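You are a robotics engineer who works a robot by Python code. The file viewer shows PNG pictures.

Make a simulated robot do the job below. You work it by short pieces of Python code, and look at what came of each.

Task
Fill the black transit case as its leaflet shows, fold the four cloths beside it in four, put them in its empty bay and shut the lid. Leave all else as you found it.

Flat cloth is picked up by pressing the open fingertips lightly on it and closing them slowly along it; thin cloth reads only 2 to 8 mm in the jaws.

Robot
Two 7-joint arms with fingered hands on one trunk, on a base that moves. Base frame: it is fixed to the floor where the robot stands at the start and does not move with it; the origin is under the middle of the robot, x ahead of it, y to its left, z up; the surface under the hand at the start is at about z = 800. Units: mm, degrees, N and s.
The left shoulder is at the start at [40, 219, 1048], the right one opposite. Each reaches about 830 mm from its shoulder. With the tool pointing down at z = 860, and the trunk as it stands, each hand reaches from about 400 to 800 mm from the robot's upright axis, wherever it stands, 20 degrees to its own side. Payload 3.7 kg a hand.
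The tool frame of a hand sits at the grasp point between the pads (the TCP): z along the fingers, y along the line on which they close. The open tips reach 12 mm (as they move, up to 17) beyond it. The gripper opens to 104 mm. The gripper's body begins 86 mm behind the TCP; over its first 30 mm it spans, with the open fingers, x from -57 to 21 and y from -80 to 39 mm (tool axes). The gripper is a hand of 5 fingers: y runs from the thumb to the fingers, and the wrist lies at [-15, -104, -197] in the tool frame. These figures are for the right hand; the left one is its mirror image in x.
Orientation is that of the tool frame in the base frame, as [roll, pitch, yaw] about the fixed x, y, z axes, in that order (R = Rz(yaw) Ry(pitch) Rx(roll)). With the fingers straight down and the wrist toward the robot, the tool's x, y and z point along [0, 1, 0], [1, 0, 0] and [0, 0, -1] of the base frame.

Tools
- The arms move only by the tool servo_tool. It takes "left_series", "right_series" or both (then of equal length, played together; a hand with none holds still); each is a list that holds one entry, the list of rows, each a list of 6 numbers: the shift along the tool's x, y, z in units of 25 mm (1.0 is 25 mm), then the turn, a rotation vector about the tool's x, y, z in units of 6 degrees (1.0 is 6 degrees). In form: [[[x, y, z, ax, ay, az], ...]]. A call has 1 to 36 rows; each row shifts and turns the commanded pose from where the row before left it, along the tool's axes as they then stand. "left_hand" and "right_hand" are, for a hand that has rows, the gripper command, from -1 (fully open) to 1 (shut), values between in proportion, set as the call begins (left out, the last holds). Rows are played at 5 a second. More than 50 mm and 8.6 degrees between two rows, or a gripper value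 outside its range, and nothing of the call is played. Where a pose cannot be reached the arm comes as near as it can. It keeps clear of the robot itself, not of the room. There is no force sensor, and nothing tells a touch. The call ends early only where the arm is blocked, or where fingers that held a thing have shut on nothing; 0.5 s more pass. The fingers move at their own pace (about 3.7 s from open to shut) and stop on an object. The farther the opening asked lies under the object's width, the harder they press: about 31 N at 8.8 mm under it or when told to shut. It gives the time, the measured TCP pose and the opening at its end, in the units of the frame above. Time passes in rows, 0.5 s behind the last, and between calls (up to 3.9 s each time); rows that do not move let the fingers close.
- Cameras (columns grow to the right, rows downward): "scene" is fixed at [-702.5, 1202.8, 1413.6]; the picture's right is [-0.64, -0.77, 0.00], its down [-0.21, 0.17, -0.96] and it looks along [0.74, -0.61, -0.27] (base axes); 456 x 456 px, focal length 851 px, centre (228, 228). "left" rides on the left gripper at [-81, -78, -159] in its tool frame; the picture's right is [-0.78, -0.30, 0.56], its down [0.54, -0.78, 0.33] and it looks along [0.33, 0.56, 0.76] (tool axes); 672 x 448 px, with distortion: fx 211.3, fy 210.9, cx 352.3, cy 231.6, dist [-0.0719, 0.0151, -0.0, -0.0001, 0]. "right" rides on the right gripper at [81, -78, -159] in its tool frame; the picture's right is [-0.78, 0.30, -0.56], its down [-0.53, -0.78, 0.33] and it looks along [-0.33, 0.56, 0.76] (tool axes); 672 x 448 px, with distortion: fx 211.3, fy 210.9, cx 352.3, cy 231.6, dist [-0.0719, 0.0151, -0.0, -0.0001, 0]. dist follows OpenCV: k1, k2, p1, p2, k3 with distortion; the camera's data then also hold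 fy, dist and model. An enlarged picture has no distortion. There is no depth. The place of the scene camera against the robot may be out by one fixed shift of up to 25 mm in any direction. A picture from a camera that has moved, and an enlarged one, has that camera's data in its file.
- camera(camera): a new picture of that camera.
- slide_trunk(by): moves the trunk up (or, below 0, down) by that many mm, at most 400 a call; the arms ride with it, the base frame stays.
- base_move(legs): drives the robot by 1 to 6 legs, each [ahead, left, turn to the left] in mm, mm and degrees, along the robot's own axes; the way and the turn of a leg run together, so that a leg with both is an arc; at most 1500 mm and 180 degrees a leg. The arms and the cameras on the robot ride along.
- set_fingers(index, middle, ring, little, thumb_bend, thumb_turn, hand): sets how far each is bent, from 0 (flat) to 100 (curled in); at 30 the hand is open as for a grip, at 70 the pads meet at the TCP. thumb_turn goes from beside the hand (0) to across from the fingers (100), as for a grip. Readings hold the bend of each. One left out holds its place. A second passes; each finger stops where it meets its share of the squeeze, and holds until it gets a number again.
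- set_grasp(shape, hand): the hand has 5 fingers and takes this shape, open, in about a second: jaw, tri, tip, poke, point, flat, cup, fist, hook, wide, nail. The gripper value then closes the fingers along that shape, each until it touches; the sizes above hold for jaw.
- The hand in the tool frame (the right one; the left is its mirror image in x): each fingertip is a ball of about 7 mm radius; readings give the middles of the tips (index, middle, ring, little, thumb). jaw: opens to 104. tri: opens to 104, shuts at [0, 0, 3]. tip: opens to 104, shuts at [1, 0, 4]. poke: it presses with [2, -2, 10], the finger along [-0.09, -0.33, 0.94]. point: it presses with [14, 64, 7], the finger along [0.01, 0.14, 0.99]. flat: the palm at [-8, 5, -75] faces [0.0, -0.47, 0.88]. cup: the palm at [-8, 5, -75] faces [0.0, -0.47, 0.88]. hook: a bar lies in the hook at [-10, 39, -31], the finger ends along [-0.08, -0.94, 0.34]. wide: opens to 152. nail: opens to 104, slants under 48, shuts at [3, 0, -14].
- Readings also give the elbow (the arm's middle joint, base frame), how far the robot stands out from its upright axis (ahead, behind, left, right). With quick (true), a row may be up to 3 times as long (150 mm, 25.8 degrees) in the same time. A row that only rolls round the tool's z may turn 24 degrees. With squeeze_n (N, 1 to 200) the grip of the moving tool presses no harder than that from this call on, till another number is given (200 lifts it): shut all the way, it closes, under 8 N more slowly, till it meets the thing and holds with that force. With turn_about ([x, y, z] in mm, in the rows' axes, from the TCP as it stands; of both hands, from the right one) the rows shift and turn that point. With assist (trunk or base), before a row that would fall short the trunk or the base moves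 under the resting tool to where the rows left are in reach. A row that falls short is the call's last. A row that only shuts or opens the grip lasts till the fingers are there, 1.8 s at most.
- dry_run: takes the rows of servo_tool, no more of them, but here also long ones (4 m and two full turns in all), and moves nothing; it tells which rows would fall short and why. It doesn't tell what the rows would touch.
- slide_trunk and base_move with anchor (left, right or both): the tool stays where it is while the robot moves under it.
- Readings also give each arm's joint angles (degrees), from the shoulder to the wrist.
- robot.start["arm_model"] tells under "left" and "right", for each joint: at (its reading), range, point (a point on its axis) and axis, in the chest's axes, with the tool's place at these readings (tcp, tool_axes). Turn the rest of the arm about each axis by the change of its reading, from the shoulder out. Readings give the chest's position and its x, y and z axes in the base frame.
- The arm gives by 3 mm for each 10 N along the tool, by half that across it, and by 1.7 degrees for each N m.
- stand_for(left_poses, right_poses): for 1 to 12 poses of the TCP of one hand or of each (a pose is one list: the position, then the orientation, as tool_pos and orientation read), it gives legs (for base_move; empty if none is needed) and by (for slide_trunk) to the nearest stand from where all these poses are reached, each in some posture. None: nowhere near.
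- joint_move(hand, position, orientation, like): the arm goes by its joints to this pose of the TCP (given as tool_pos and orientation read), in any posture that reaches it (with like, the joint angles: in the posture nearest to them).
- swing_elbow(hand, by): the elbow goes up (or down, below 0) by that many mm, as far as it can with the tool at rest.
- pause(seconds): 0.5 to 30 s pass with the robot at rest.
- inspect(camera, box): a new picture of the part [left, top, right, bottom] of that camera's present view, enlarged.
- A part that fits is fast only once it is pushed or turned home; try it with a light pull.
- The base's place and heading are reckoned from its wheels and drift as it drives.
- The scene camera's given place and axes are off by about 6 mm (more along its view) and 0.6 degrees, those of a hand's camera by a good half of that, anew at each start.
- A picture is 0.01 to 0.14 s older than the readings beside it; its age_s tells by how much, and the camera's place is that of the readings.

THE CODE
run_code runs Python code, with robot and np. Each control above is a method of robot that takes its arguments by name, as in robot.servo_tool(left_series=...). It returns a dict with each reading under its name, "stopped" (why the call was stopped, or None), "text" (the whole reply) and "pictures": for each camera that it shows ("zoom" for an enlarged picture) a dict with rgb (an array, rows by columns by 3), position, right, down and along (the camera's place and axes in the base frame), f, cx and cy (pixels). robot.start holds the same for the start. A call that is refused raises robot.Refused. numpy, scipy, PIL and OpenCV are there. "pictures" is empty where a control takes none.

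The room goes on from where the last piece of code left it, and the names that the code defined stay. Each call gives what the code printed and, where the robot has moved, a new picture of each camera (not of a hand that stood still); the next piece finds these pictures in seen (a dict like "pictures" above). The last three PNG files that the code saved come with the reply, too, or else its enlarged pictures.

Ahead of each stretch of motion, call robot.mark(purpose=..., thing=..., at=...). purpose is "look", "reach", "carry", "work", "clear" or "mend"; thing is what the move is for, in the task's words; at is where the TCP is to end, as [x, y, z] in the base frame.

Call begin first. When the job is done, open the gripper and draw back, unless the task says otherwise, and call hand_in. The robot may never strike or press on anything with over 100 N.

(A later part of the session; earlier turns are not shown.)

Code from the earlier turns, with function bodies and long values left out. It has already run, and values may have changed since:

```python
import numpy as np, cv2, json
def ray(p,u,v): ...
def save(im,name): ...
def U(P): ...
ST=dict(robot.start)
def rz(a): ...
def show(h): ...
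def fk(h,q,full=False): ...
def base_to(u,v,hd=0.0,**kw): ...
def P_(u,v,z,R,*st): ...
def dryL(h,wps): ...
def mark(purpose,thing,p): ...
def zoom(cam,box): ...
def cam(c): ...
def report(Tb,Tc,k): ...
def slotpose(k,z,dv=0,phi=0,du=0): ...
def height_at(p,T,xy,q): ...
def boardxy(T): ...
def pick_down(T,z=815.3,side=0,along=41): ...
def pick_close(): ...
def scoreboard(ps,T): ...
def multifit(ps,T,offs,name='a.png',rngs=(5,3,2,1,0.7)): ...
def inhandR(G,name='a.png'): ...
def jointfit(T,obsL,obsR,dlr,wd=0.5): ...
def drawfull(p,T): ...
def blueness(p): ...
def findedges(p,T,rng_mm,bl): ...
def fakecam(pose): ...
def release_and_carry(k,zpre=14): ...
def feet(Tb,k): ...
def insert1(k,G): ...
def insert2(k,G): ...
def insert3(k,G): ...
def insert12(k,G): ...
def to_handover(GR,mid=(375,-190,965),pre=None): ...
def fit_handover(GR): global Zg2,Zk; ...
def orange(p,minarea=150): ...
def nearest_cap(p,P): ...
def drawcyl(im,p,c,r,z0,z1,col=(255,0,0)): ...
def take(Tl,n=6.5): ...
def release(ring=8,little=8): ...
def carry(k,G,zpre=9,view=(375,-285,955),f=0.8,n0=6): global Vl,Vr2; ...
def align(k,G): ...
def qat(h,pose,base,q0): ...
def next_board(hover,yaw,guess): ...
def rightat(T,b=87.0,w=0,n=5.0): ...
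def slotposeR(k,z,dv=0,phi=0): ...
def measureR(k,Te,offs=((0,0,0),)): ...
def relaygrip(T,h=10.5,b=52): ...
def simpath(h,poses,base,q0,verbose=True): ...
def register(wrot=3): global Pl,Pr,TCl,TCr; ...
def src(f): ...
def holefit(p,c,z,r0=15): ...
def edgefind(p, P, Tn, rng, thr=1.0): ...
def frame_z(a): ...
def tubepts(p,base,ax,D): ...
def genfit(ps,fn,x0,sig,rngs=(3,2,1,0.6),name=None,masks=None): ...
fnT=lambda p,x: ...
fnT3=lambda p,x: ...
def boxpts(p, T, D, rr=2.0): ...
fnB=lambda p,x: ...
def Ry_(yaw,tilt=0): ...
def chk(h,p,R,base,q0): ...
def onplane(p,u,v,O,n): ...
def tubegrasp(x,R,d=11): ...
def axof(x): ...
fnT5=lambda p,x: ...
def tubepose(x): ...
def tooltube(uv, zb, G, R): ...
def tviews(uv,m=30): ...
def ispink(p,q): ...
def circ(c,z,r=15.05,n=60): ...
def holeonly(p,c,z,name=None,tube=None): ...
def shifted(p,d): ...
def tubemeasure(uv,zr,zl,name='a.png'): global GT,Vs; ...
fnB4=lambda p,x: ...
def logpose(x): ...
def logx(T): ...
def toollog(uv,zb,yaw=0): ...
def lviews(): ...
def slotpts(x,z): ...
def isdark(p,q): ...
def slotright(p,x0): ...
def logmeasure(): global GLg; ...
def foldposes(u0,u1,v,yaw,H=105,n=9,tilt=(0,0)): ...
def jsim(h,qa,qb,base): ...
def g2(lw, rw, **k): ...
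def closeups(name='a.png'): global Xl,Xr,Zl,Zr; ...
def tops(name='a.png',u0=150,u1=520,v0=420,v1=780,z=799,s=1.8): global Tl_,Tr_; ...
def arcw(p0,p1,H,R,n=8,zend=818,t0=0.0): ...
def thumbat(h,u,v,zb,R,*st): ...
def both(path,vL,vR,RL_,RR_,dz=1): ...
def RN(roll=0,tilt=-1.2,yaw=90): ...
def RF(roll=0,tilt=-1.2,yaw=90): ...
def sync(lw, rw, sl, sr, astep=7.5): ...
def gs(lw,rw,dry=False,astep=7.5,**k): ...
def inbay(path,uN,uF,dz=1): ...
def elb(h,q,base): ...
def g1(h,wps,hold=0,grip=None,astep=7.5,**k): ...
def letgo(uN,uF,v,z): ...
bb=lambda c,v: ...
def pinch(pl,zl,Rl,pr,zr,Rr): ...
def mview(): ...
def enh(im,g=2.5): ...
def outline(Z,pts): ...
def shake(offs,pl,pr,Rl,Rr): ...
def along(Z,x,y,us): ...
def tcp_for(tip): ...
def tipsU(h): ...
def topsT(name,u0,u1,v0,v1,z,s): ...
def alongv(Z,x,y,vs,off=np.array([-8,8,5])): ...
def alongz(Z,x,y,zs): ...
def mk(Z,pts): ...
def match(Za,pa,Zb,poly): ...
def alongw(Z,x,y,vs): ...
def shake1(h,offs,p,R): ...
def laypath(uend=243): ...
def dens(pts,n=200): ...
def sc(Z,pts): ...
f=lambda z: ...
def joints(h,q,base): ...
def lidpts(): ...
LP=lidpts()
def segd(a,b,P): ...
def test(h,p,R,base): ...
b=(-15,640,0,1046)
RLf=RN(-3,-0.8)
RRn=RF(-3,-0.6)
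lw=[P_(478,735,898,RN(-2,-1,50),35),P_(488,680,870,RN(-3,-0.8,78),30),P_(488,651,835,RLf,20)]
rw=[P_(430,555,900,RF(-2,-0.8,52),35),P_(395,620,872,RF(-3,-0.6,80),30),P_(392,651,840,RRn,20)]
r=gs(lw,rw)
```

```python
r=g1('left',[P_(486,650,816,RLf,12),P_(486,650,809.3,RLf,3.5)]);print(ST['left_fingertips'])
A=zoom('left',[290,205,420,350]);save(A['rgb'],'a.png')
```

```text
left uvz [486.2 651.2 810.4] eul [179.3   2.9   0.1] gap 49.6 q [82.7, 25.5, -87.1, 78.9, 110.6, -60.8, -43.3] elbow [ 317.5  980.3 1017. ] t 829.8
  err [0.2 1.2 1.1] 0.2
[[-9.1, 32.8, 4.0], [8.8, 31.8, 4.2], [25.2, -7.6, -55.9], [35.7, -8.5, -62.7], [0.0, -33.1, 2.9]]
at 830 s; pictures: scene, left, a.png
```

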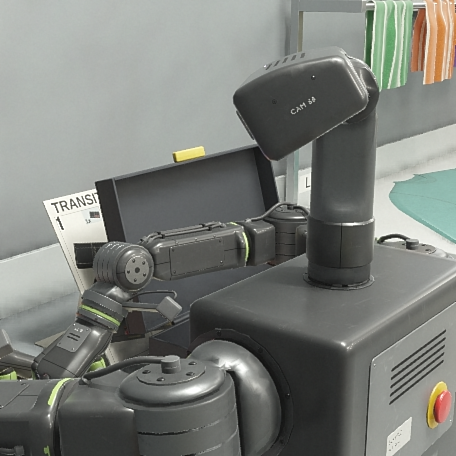

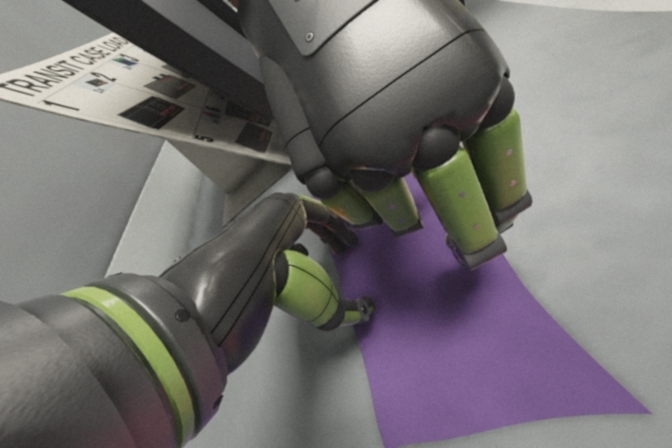

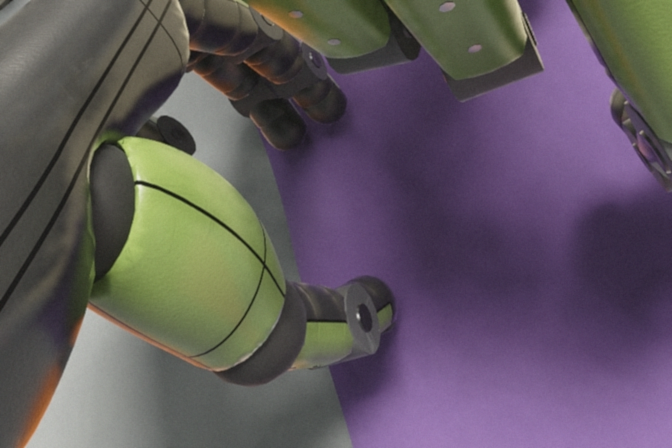

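```python
mark('work','purple cloth',(486,650,832))
g1('left',[P_(486,650,807.6,RLf)],hold=1)
r=g1('left',[P_(486,650,807.6,RLf)]*7+[P_(486,650,808.8,RLf)]*5,grip=1,squeeze_n=30);print(ST['left_fingertips'])
RLt=RN(-15,-0.8)
r=g1('left',[P_(486,650,818,RN(-6,-0.8),6),P_(486,650,832,RLt,8)]);print(ST['left_fingertips'])
A=zoom('left',[290,205,440,370]);B=zoom('right',[300,200,430,380]);save(np.hstack([A['rgb'],B['rgb']]),'b.png')
topsT('a.png',330,550,490,810,803,2.0)
```

```text
left uvz [486.5 651.1 810.1] eul [179.4   2.9   0.1] gap 49.8 q [82.6, 25.4, -87.1, 78.7, 110.5, -60.8, -43.3] elbow [ 317.5  980.3 1017. ] t 830.4
  err [0.5 1.1 2.5] 0.2
left uvz [486.8 651.3 810.2] eul [179.3   2.9   0.1] gap 0.0 q [82.6, 25.4, -87.0, 78.7, 110.6, -60.9, -43.4] elbow [ 317.5  980.3 1017. ] t 835.3
  err [0.8 1.3 1.4] 0.2
[[-8.9, 1.6, 3.8], [9.4, 0.6, 3.6], [25.2, -4.9, -65.8], [37.2, -6.3, -70.7], [-0.9, -12.9, 3.5]]
left uvz [486.8 650.3 832. ] eul [179.2  14.9   0. ] gap 0.0 q [83.0, 19.8, -84.0, 65.4, 119.4, -73.5, -45.2] elbow [ 328.7  950.8 1018.9] t 837.3
  err [0.8 0.3 0. ] 0.1
[[-8.9, 1.6, 3.8], [9.4, 0.6, 3.6], [25.2, -4.9, -65.8], [37.2, -6.3, -70.7], [0.1, -13.0, 2.9]]
at 837 s; pictures: scene, left, b.png, a.png
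```

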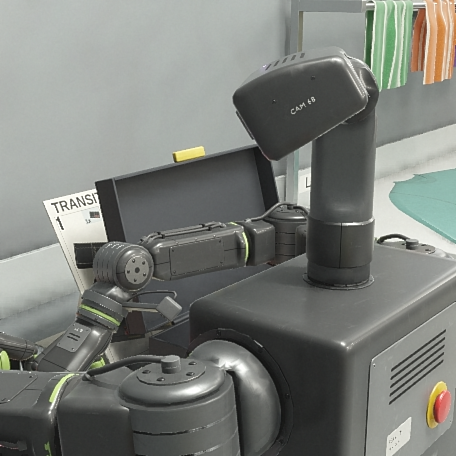

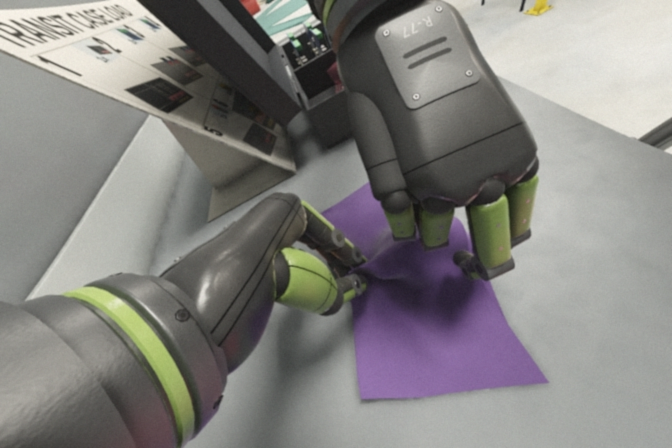

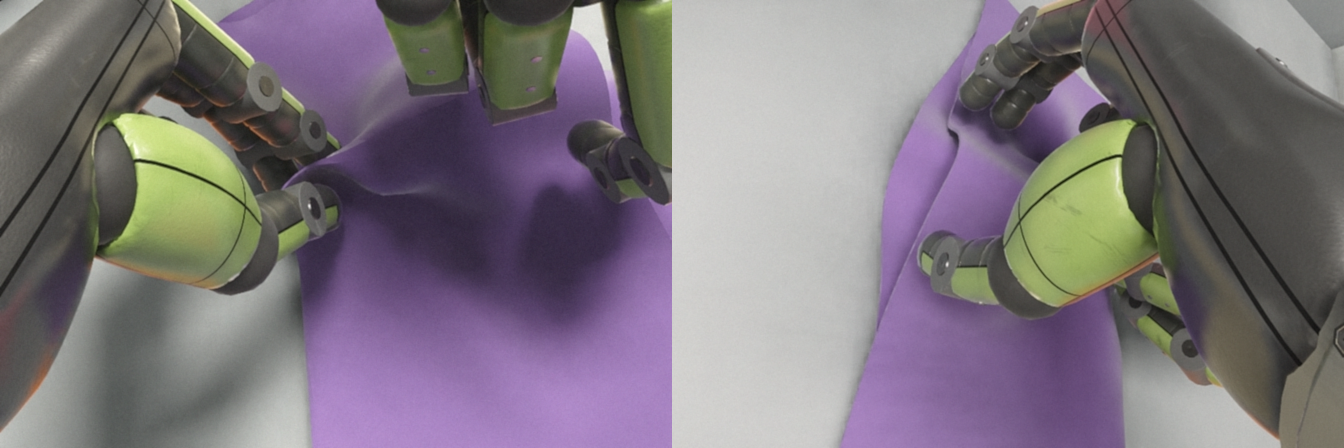

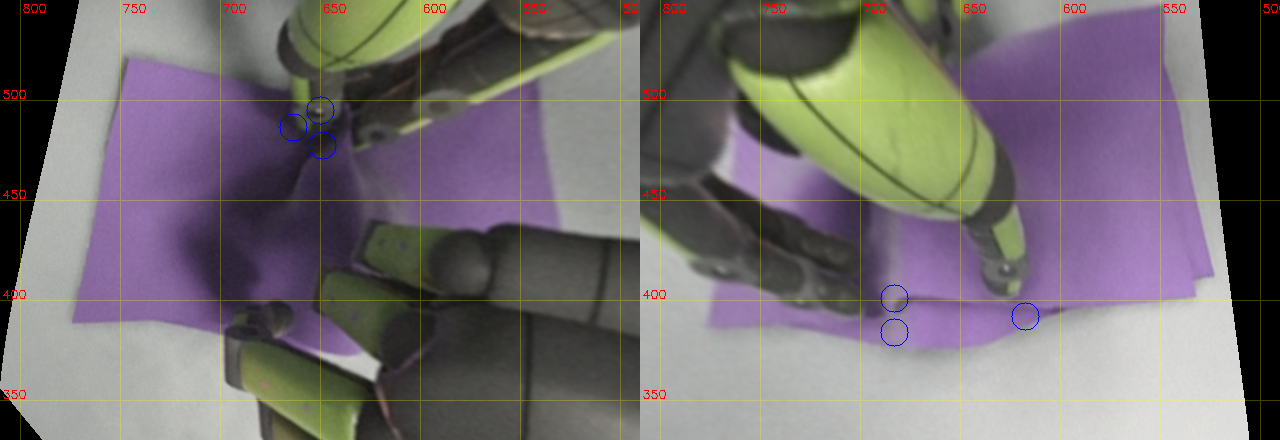

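```python
mark('reach','purple cloth',(415,651,812))
RRn=RF(-4,-0.6)
wp=[P_(405,651,840,RRn,7),P_(415,651,838,RRn,6),P_(415,651,818,RRn,9),P_(415,651,810.5,RRn,3.5)]
dryL('right',wp)
r=g1('right',wp,grip=-0.23);print(r['stopped'],ST['right_fingertips'],tipsU('right'))
A=zoom('left',[330,190,530,370]);B=zoom('right',[290,190,430,380]);save(np.hstack([A['rgb'],B['rgb']]),'b.png')
topsT('a.png',330,550,490,810,801,2.0)
```

```text
10 every row is in reach
right uvz [414.6 651.  811.8] eul [ 179.4    4.  -179.8] gap 62.4 q [82.5, 32.0, -88.5, 103.8, 93.2, -52.4, -23.2] elbow [ 303.9  272.5 1018. ] t 839.6
  err [-0.4  0.   1.3] 0.2
None [[8.3, 37.7, 3.9], [-9.1, 38.9, 3.9], [-25.1, -6.7, -55.1], [-35.5, -8.4, -60.9], [0.5, -40.3, 2.5]] [array([406.4, 688.7, 807.7]), array([423.8, 690. , 809. ]), array([414.5, 610.8, 808.9])]
at 840 s; pictures: scene, right, b.png, a.png
```

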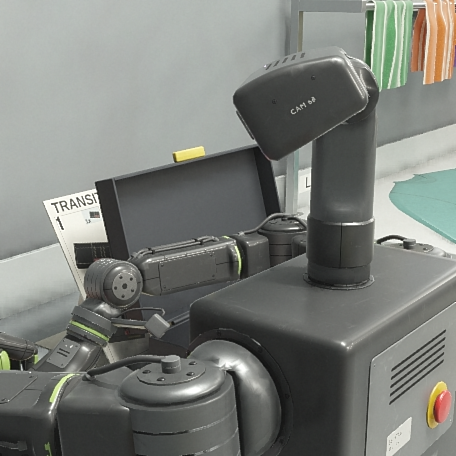

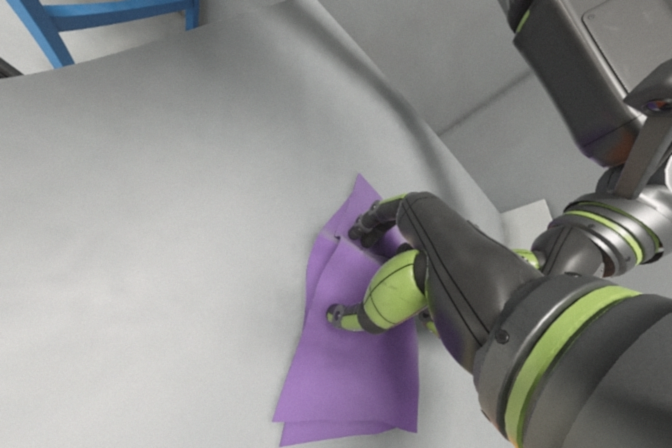

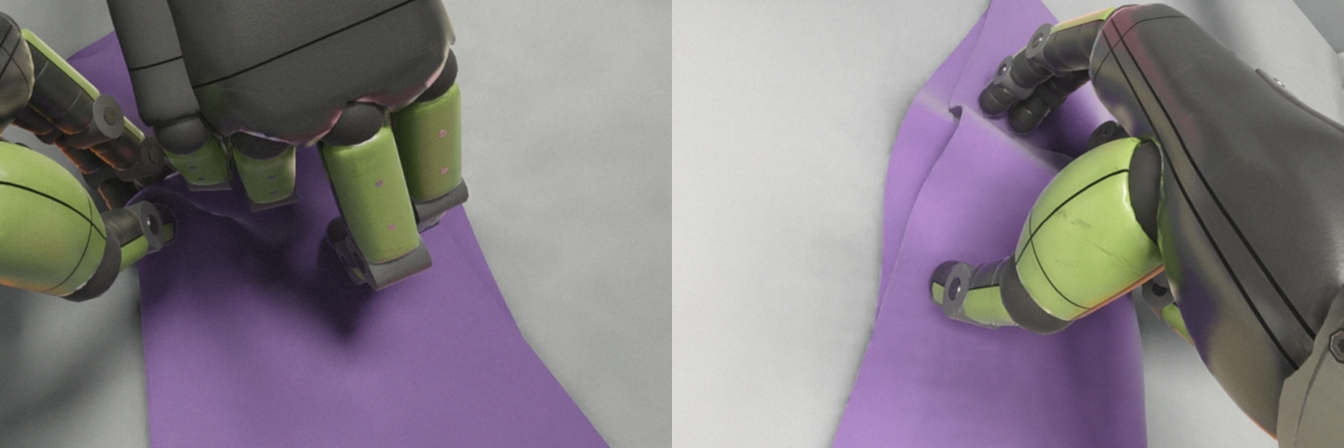

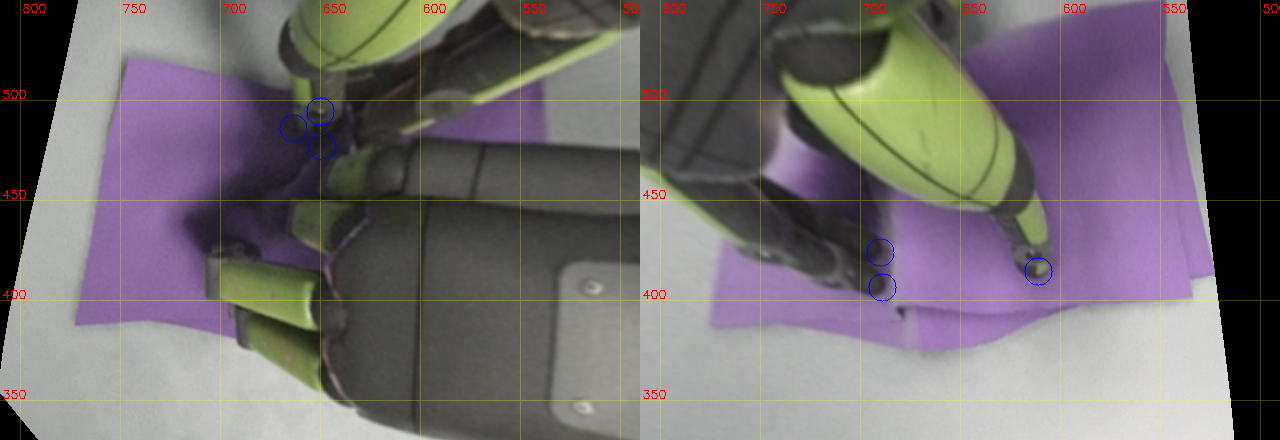

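```python
mark('work','purple cloth',(415,651,825))
g1('right',[P_(415,651,808.8,RRn)],hold=1)
r=g1('right',[P_(415,651,808.8,RRn)]*9+[P_(415,651,810.3,RRn)]*5,grip=1,squeeze_n=30);print(ST['right_fingertips'])
r=g1('right',[P_(415,651,818,RRn,5),P_(414,652,830,RRn,7)]);print(ST['right_fingertips'],ST['left_fingertips'])
A=zoom('left',[300,190,530,390]);B=zoom('right',[270,190,430,400]);save(np.hstack([A['rgb'],B['rgb']]),'b.png')
topsT('a.png',330,550,490,810,801,2.0)
```

```text
right uvz [415.  650.8 811.6] eul [ 179.4    4.  -179.8] gap 63.4 q [82.4, 32.0, -88.5, 103.7, 93.2, -52.4, -23.2] elbow [ 303.9  272.5 1017.1] t 840.2
  err [-0.  -0.2  2.8] 0.2
right uvz [415.5 651.  811.7] eul [ 179.4    4.  -179.8] gap 0.0 q [82.4, 31.9, -88.5, 103.5, 93.2, -52.5, -23.3] elbow [ 304.3  273.5 1017.1] t 846.2
  err [0.5 0.  1.4] 0.2
[[7.4, -1.9, 3.6], [-8.5, -3.4, 2.6], [-25.7, -3.7, -65.9], [-37.4, -5.9, -70.4], [-0.3, -17.8, 1.8]]
right uvz [413.6 651.5 829.7] eul [ 179.4    3.9 -179.8] gap 0.0 q [84.0, 32.0, -87.2, 104.4, 94.5, -54.2, -22.3] elbow [ 304.8  272.3 1025.1] t 847.3
  err [-0.4 -0.5 -0.3] 0.2
[[7.4, -1.9, 3.6], [-8.5, -3.4, 2.6], [-25.7, -3.7, -65.9], [-37.4, -5.9, -70.4], [1.5, -18.0, 2.5]] [[-8.9, 1.6, 3.8], [9.4, 0.6, 3.6], [25.2, -4.9, -65.8], [37.2, -6.3, -70.7], [0.1, -13.0, 2.9]]
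at 848 s; pictures: scene, right, b.png, a.png
```

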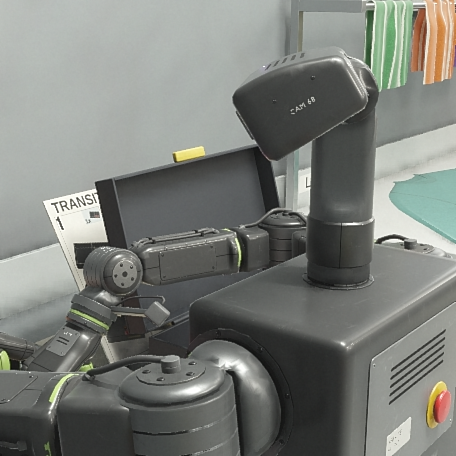

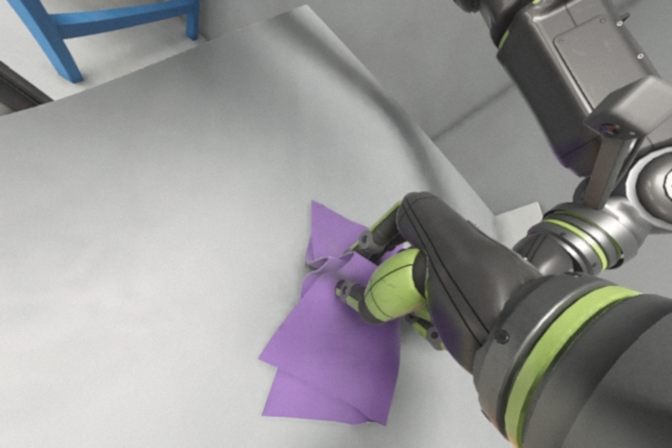

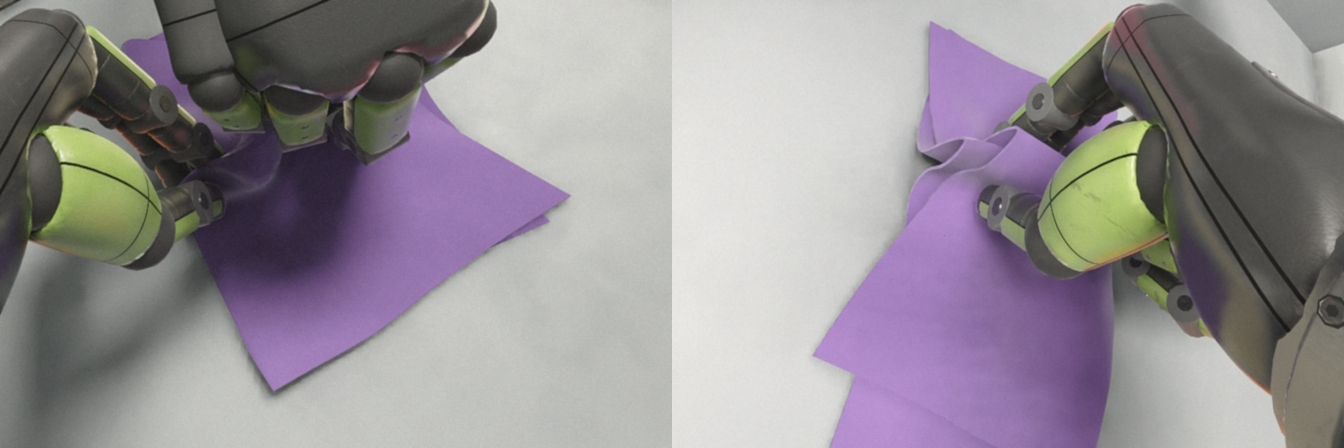

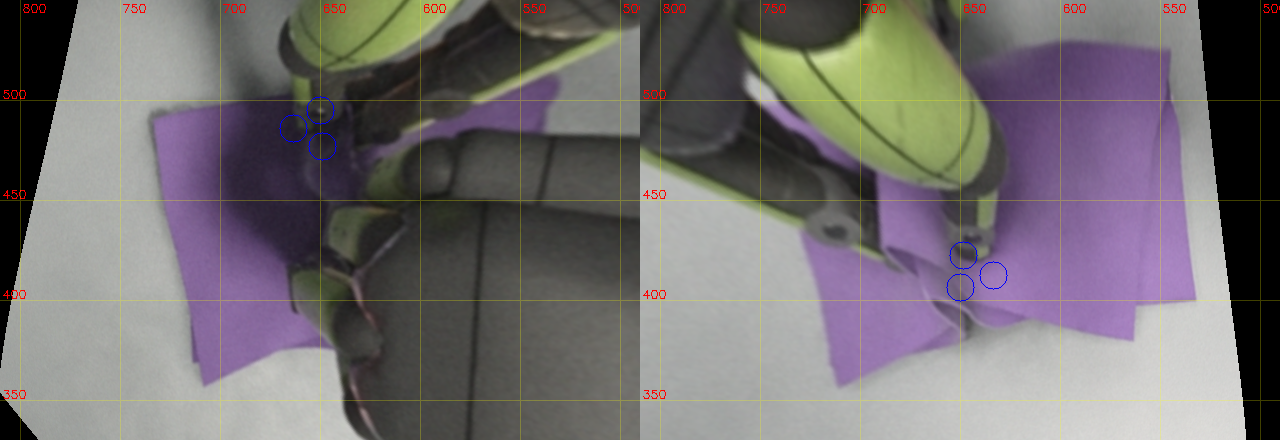

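```python
mark('work','purple cloth',(421,651,995))
RLb=RN(-4,-0.8);RRb=RF(-16,-0.6)
lw=[P_(486,649,862,RN(-14,-0.8),12),P_(478,648,920,RN(-10,-0.8),18),P_(466,648,965,RN(-6,-0.8),18),P_(457,648,992,RLb,14)]
rw=[P_(413,654,861,RF(-6,-0.6),12),P_(404.5,656,921,RF(-10,-0.6),18),P_(392,657,968,RF(-14,-0.6),18),P_(383,657,996,RRb,14)]
gs(lw,rw,dry=True)
b2=(-90,455,0,1046)
for v,z in ((466,992),(400,965),(250,870)):
    test('left',(381,v,z),RLb,b2);test('right',(307,v+9,z+4),RRb,b2)
```

```text
13 every row is in reach
left (381, 466, 992) margin 38.0 [ 99.  26. -77.  81. 119. -77. -31.] elbow [ 239.  793. 1098.] wrist [ 410.  573. 1186.] lid 214 129
right (307, 475, 996) margin 32.0 [104.  31. -78. 112.  98. -64.  -9.] elbow [ 222.   87. 1118.] wrist [ 267.  369. 1188.] lid 277 199
left (381, 400, 965) margin 40.0 [ 97.  17. -79.  77. 115. -72. -28.] elbow [ 256.  746. 1089.] wrist [ 410.  507. 1159.] lid 162 110
right (307, 409, 969) margin 25.0 [100.  44. -78. 119. 100. -63. -17.] elbow [ 187.   27. 1092.] wrist [ 267.  303. 1161.] lid 270 182
left (381, 250, 870) margin 15.0 [ 90.  -8. -85.  56. 108. -62. -30.] elbow [ 261.  608. 1049.] wrist [ 410.  357. 1064.] lid 108 88
right (307, 259, 874) margin 21.0 [ 85.  72. -80. 123. 106. -58. -48.] elbow [  66.  -62. 1039.] wrist [ 267.  153. 1066.] lid 245 163
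at 848 s; pictures: scene
```

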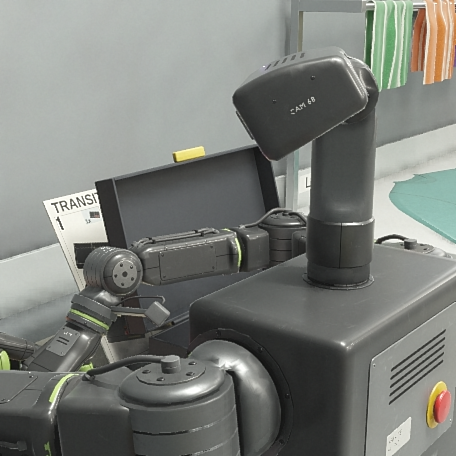

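```python
r=gs(lw,rw);print(r['stopped'],ST['left_fingertips'],ST['right_fingertips'])
A=zoom('left',[290,200,480,380]);B=zoom('right',[230,200,400,390]);save(np.hstack([enh(A['rgb'],1.6),enh(B['rgb'],1.6)]),'b.png')
```

```text
left uvz [457.  648.7 992.1] eul [179.2   4.2   0.1] gap 0.0 q [100.0, 25.4, -78.8, 80.8, 119.7, -76.1, -30.7] elbow [ 314.5  979.9 1101.8] t 852.5
  err [0.  0.7 0.1] 0.2
right uvz [383.  656.1 995.3] eul [ 179.6   15.9 -179.8] gap 0.0 q [103.5, 32.5, -77.3, 113.5, 98.6, -64.3, -9.7] elbow [ 296.   269.4 1115.7] t 852.5
  err [ 0.  -0.9 -0.7] 0.3
None [[-8.9, 1.6, 3.8], [9.4, 0.6, 3.6], [25.2, -4.9, -65.8], [37.2, -6.3, -70.7], [-0.6, -13.2, 3.1]] [[7.4, -1.9, 3.6], [-8.5, -3.4, 2.6], [-25.7, -3.7, -65.9], [-37.4, -5.9, -70.4], [0.0, -18.2, 2.7]]
at 853 s; pictures: scene, right, left, b.png
```

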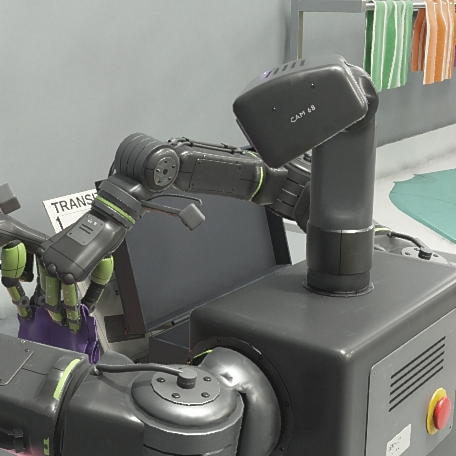

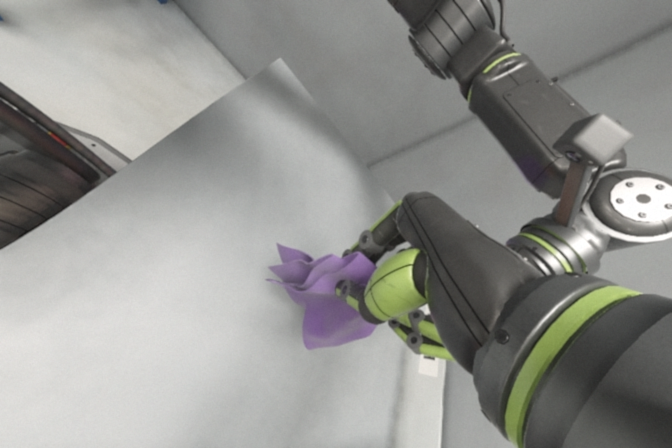

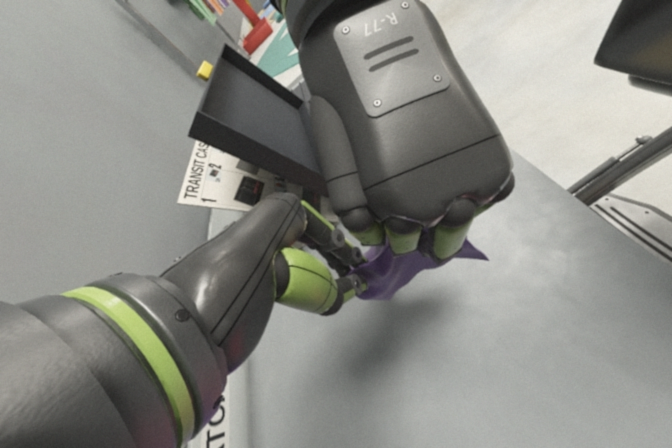

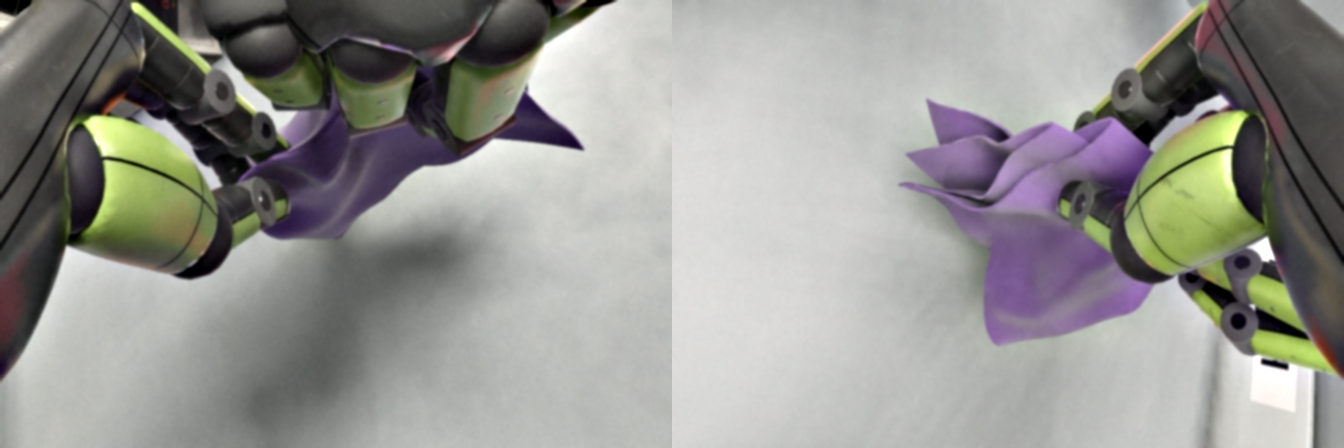

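```python
Z=zoom('scene',[0,280,125,405]);B=zoom('right',[250,225,400,365]);cr=cam('right')
save(np.hstack([cv2.resize(enh(Z['rgb'],1.8),(700,700)),cv2.resize(enh(B['rgb'],1.8),(750,700))]),'b.png')
print(U(cr['position']))
for px in [(277,243),(268,267),(265,280),(308,349),(372,332),(304,305)]:
    o,d=ray(cr,*px);o=U(o);d=U(d);print(px,[(o+d*(zz-o[2])/d[2]).round(0) for zz in (960,920,880)])
```

```text
[ 261.6  577.  1123.8]
(277, 243) [array([324., 651., 960.]), array([339., 669., 920.]), array([354., 687., 880.])]
(268, 267) [array([328., 630., 960.]), array([344., 643., 920.]), array([360., 655., 880.])]
(265, 280) [array([331., 620., 960.]), array([348., 630., 920.]), array([365., 641., 880.])]
(308, 349) [array([398., 588., 960.]), array([431., 590., 920.]), array([464., 593., 880.])]
(372, 332) [array([482., 631., 960.]), array([536., 645., 920.]), array([590., 658., 880.])]
(304, 305) [array([375., 619., 960.]), array([403., 629., 920.]), array([430., 639., 880.])]
at 853 s; pictures: b.png
```

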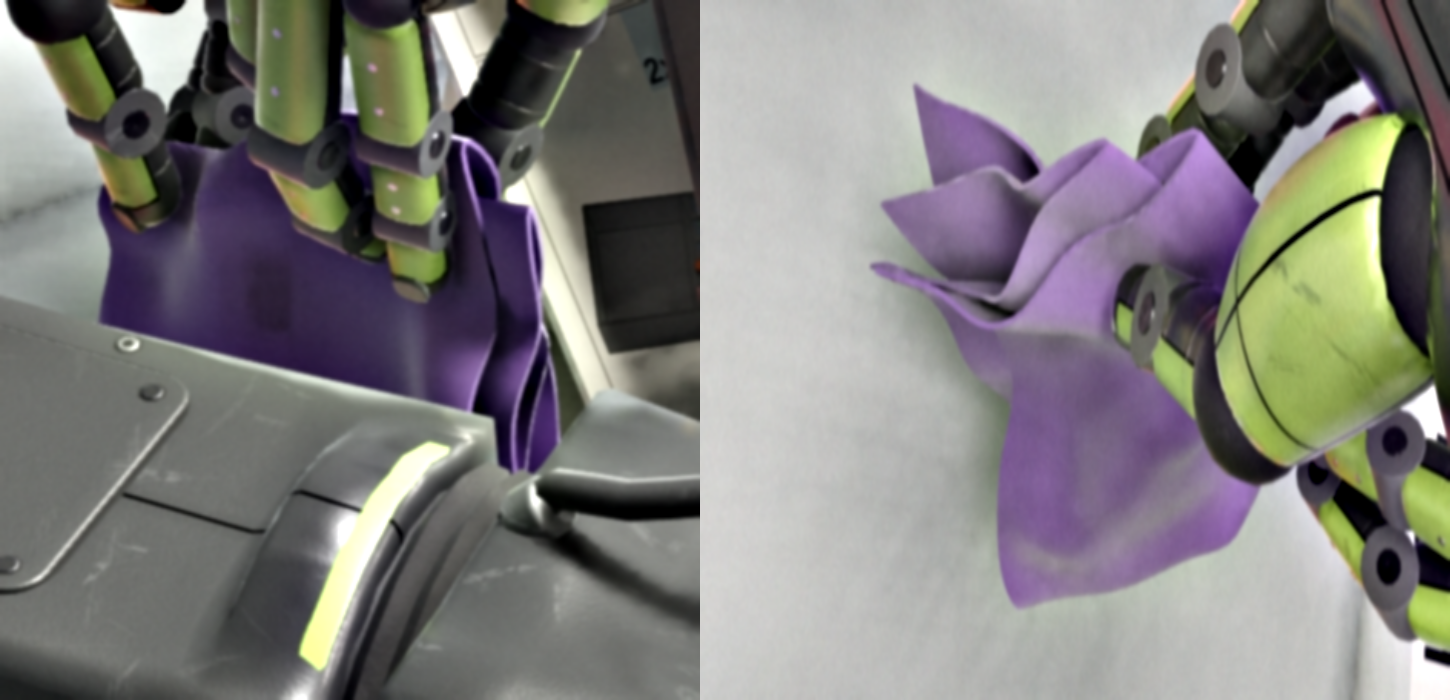

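```python
b2=(-82,472,0,1046)
test('left',(381,250,870),RLb,b2);test('right',(307,259,874),RRb,b2)
mark('carry','purple cloth',(348,485,995))
base_to(-82,472,0);CMD={};show('left');show('right');print(ST['left_fingertips'],ST['right_fingertips'])
tops('a.png',190,520,170,520,873,1.8)
cl,cr=cam('left'),cam('right')
```

```text
left (381, 250, 870) margin 13.0 [ 90. -10. -85.  54. 108. -61. -29.] elbow [ 267.  614. 1049.] wrist [ 410.  357. 1064.] lid 108 88
right (307, 259, 874) margin 21.0 [ 83.  75. -78. 123. 108. -59. -51.] elbow [  58.  -51. 1037.] wrist [ 267.  153. 1066.] lid 245 163
None [-190.5, 434.2, 14.5] [-79.8 467.4   0. ] [550.0, 400.0, 410.0, 440.0] [-189.5, 432.1, 1046.2]
left uvz [389.4 474.2 991.8] eul [179.3   4.2   0.5] gap 0.0 q [100.0, 25.3, -78.8, 80.8, 119.6, -76.1, -30.7] elbow [ 245.2  805.6 1101.9] t 855.2
right uvz [315.  482.3 995.2] eul [ 179.6   16.  -179.5] gap 0.0 q [103.6, 32.4, -77.3, 113.6, 98.5, -64.3, -9.6] elbow [ 231.1   95.9 1116. ] t 855.2
[[-8.9, 1.6, 3.8], [9.4, 0.6, 3.6], [25.2, -4.9, -65.8], [37.2, -6.3, -70.7], [-0.6, -13.2, 3.1]] [[7.4, -1.9, 3.6], [-9.6, -3.4, 2.5], [-25.7, -3.7, -65.9], [-37.4, -5.9, -70.4], [1.1, -17.6, 1.7]]
at 856 s; pictures: scene, right, left, a.png
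```

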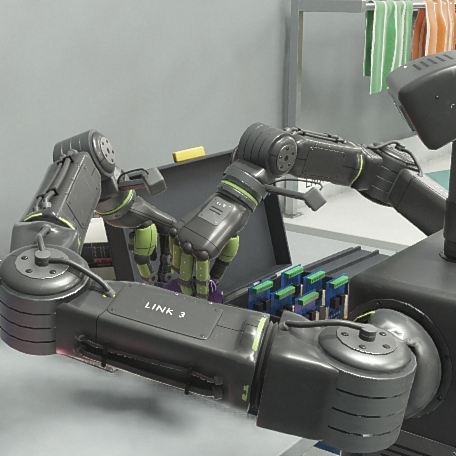

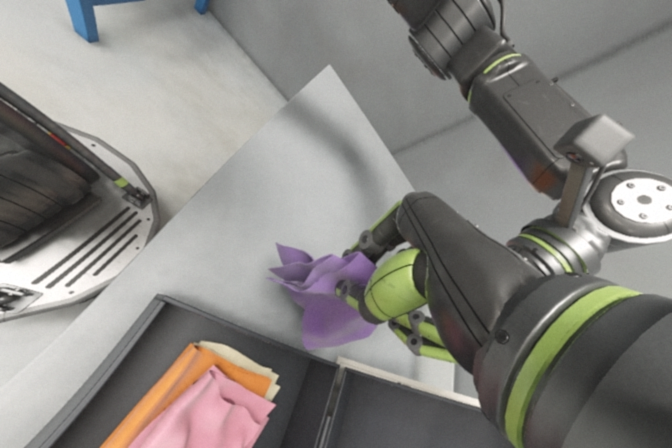

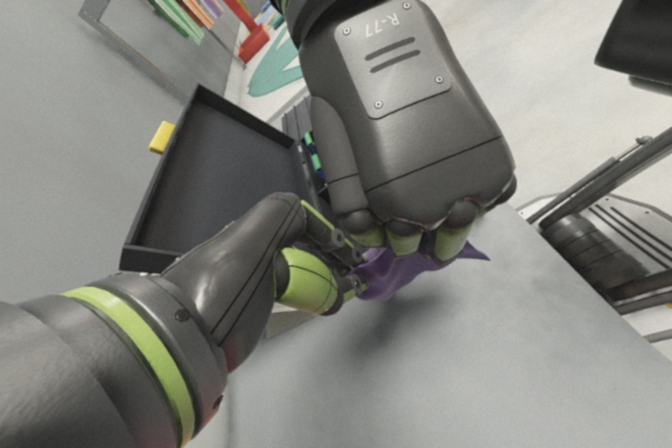

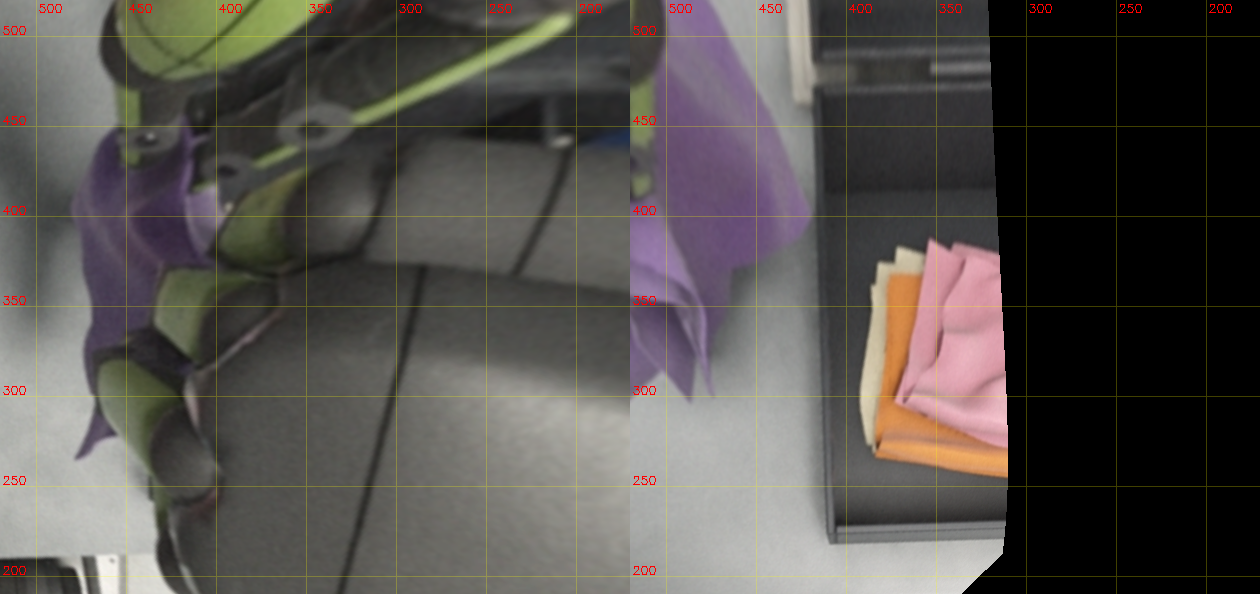

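```python
S=cam('scene')
for px in [(243,328),(270,327),(292,332),(310,349),(220,350),(258,367),(226,305),(322,334)]:
    print(px,alongv(S,*px,(215,240,300,360)))
path=[(484,968,14),(470,956,16),(402,950,26),(340,926,24),(298,900,20),(276,884,16),(264,872,12)]
lw=[P_(384,v,z,RLb,s) for v,z,s in path];rw=[P_(310,v+9,z+4,RRb,s) for v,z,s in path]
gs(lw,rw,dry=True)
```

```text
(243, 328) [array([405., 215., 842.]), array([387., 240., 855.]), array([345., 300., 885.]), array([302., 360., 916.])]
(270, 327) [array([348., 215., 858.]), array([332., 240., 870.]), array([292., 300., 900.]), array([253., 360., 930.])]
(292, 332) [array([304., 215., 860.]), array([289., 240., 872.]), array([251., 300., 902.]), array([214., 360., 931.])]
(310, 349) [array([268., 215., 838.]), array([253., 240., 851.]), array([218., 300., 882.]), array([183., 360., 913.])]
(220, 350) [array([456., 215., 787.]), array([437., 240., 801.]), array([391., 300., 834.]), array([346., 360., 868.])]
(258, 367) [array([372., 215., 777.]), array([355., 240., 791.]), array([314., 300., 825.]), array([273., 360., 859.])]
(226, 305) [array([442., 215., 876.]), array([424., 240., 888.]), array([379., 300., 917.]), array([334., 360., 946.])]
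(322, 334) [array([246., 215., 871.]), array([232., 240., 883.]), array([198., 300., 912.]), array([164., 360., 941.])]
17 every row is in reach
at 857 s; pictures: scene
```

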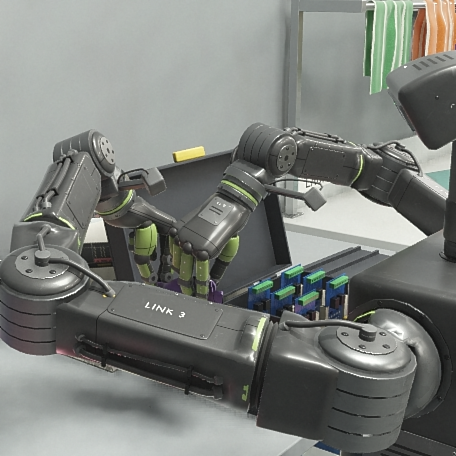

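```python
mark('carry','purple cloth',(347,268,874))
r=gs(lw,rw);print(r['stopped'],ST['left_fingertips'],ST['right_fingertips'])
A=zoom('left',[290,200,520,420]);B=zoom('right',[200,150,420,390]);save(np.hstack([enh(A['rgb'],1.6),enh(B['rgb'],1.6)]),'b.png')
tops('a.png',200,480,180,440,855,2.2)
```

```text
left uvz [384.4 263.5 872.6] eul [179.3   4.1  -0.2] gap 0.0 q [90.2, -7.2, -85.5, 58.3, 108.6, -61.5, -28.6] elbow [ 269.2  628.6 1049. ] t 860.4
  err [ 0.4 -0.5  0.6] 0.3
right uvz [310.2 273.  875.3] eul [179.5  15.8 179.9] gap 0.0 q [84.5, 72.8, -78.7, 124.7, 105.6, -57.9, -46.3] elbow [  75.4  -48.9 1038.9] t 860.4
  err [ 0.2 -0.  -0.7] 0.3
None [[-8.9, 1.6, 3.8], [9.4, 0.6, 3.6], [25.2, -4.9, -65.8], [37.2, -6.3, -70.7], [-0.6, -13.2, 3.1]] [[7.4, -1.9, 3.6], [-9.6, -3.4, 2.5], [-25.7, -3.7, -65.9], [-37.4, -5.9, -70.4], [1.1, -17.6, 1.7]]
at 861 s; pictures: scene, right, left, b.png, a.png
```

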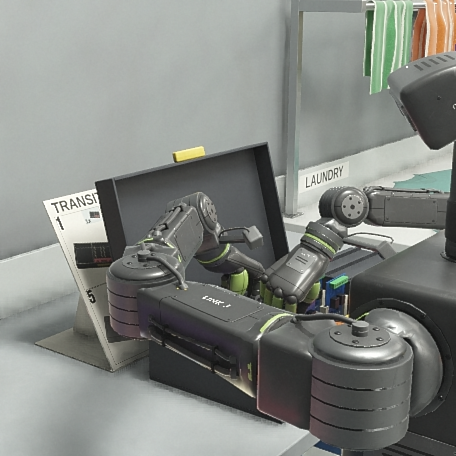

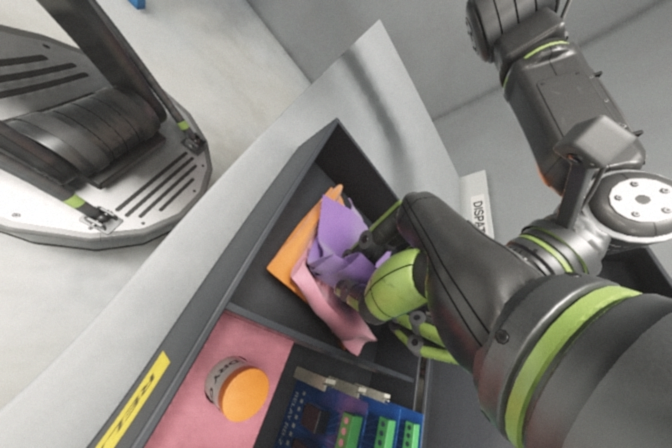

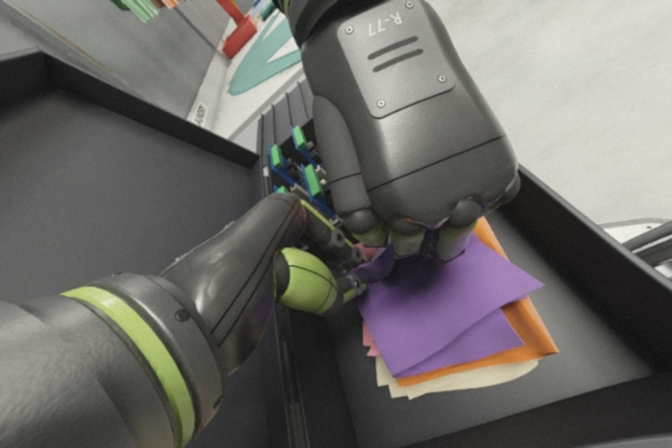

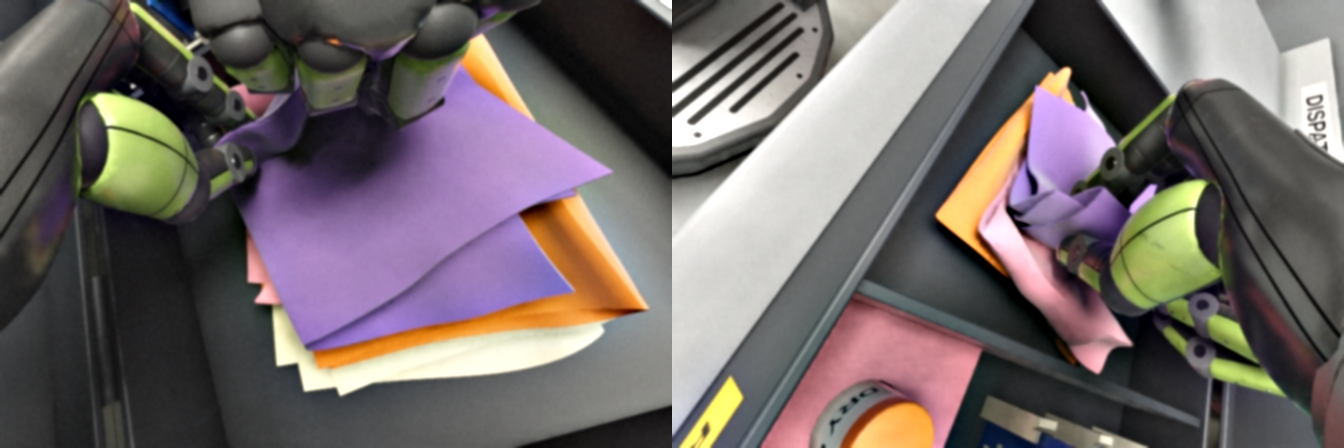

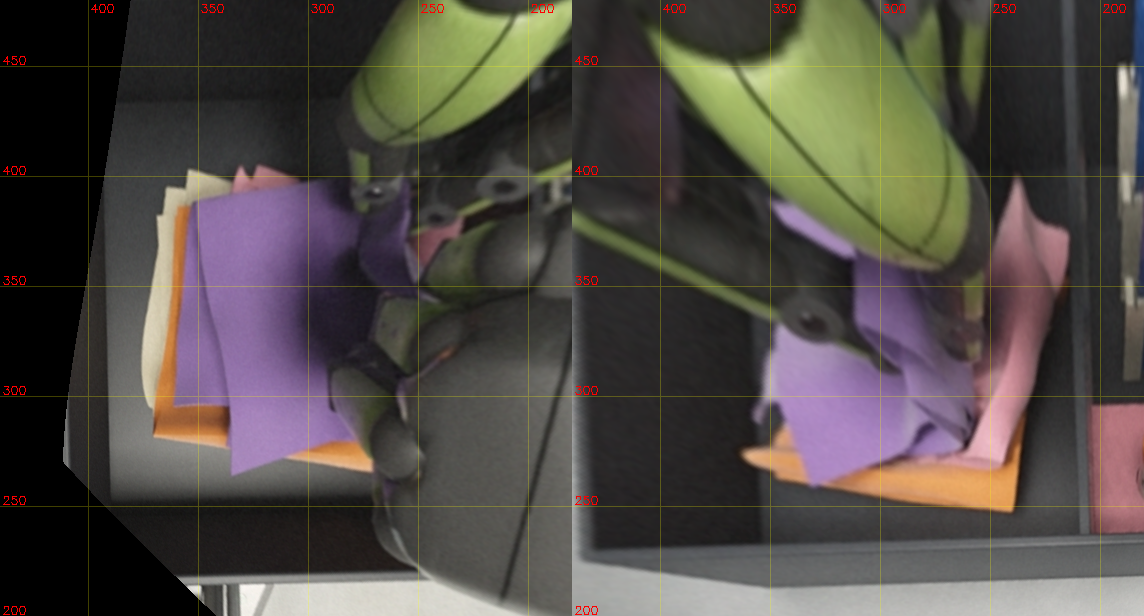

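```python
gs([P_(384,260,867,RLb,5)],[P_(310,269,871,RRb,5)])
mark('clear','purple cloth',(347,275,945))
lw=[P_(384,260,867,RLb)]*5+[P_(384,260,882,RLb,6),P_(384,258,910,RLb,14),P_(382,275,945,RLb,25)]
rw=[P_(310,269,871,RRb)]*5+[P_(310,269,886,RRb,6),P_(310,264,914,RRb,14),P_(300,268,949,RRb,25)]
gs(lw,rw,lg=0.42,rg=0.42)
A=zoom('left',[290,200,500,400]);B=zoom('right',[220,170,400,370]);save(np.hstack([enh(A['rgb'],1.6),enh(B['rgb'],1.6)]),'b.png')
tops('a.png',200,480,180,440,855,2.2)
```

```text
left uvz [383.8 259.1 867.1] eul [179.3   4.   -0.1] gap 0.0 q [90.5, -7.9, -87.2, 57.4, 110.0, -60.3, -29.2] elbow [ 269.2  624.4 1050. ] t 862.0
  err [-0.2 -0.9  0.1] 0.1
right uvz [309.6 268.7 870.3] eul [ 179.6   15.8 -180. ] gap 0.0 q [83.7, 73.6, -78.9, 124.7, 105.6, -57.4, -47.5] elbow [  71.8  -51.1 1038.1] t 862.0
  err [-0.4 -0.3 -0.7] 0.3
left uvz [382.4 275.7 945.5] eul [179.3   4.    0. ] gap 29.5 q [97.9, -5.7, -82.9, 58.7, 113.3, -66.8, -26.6] elbow [ 267.   637.3 1091.9] t 866.7
  err [0.4 0.7 0.5] 0.1
right uvz [300.5 268.5 948.5] eul [179.5  15.8 179.8] gap 28.6 q [94.0, 72.6, -74.1, 123.6, 113.9, -67.1, -42.7] elbow [  76.5  -48.8 1060.1] t 866.7
  err [ 0.5  0.5 -0.5] 0.3
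at 867 s; pictures: scene, right, left, b.png, a.png
```

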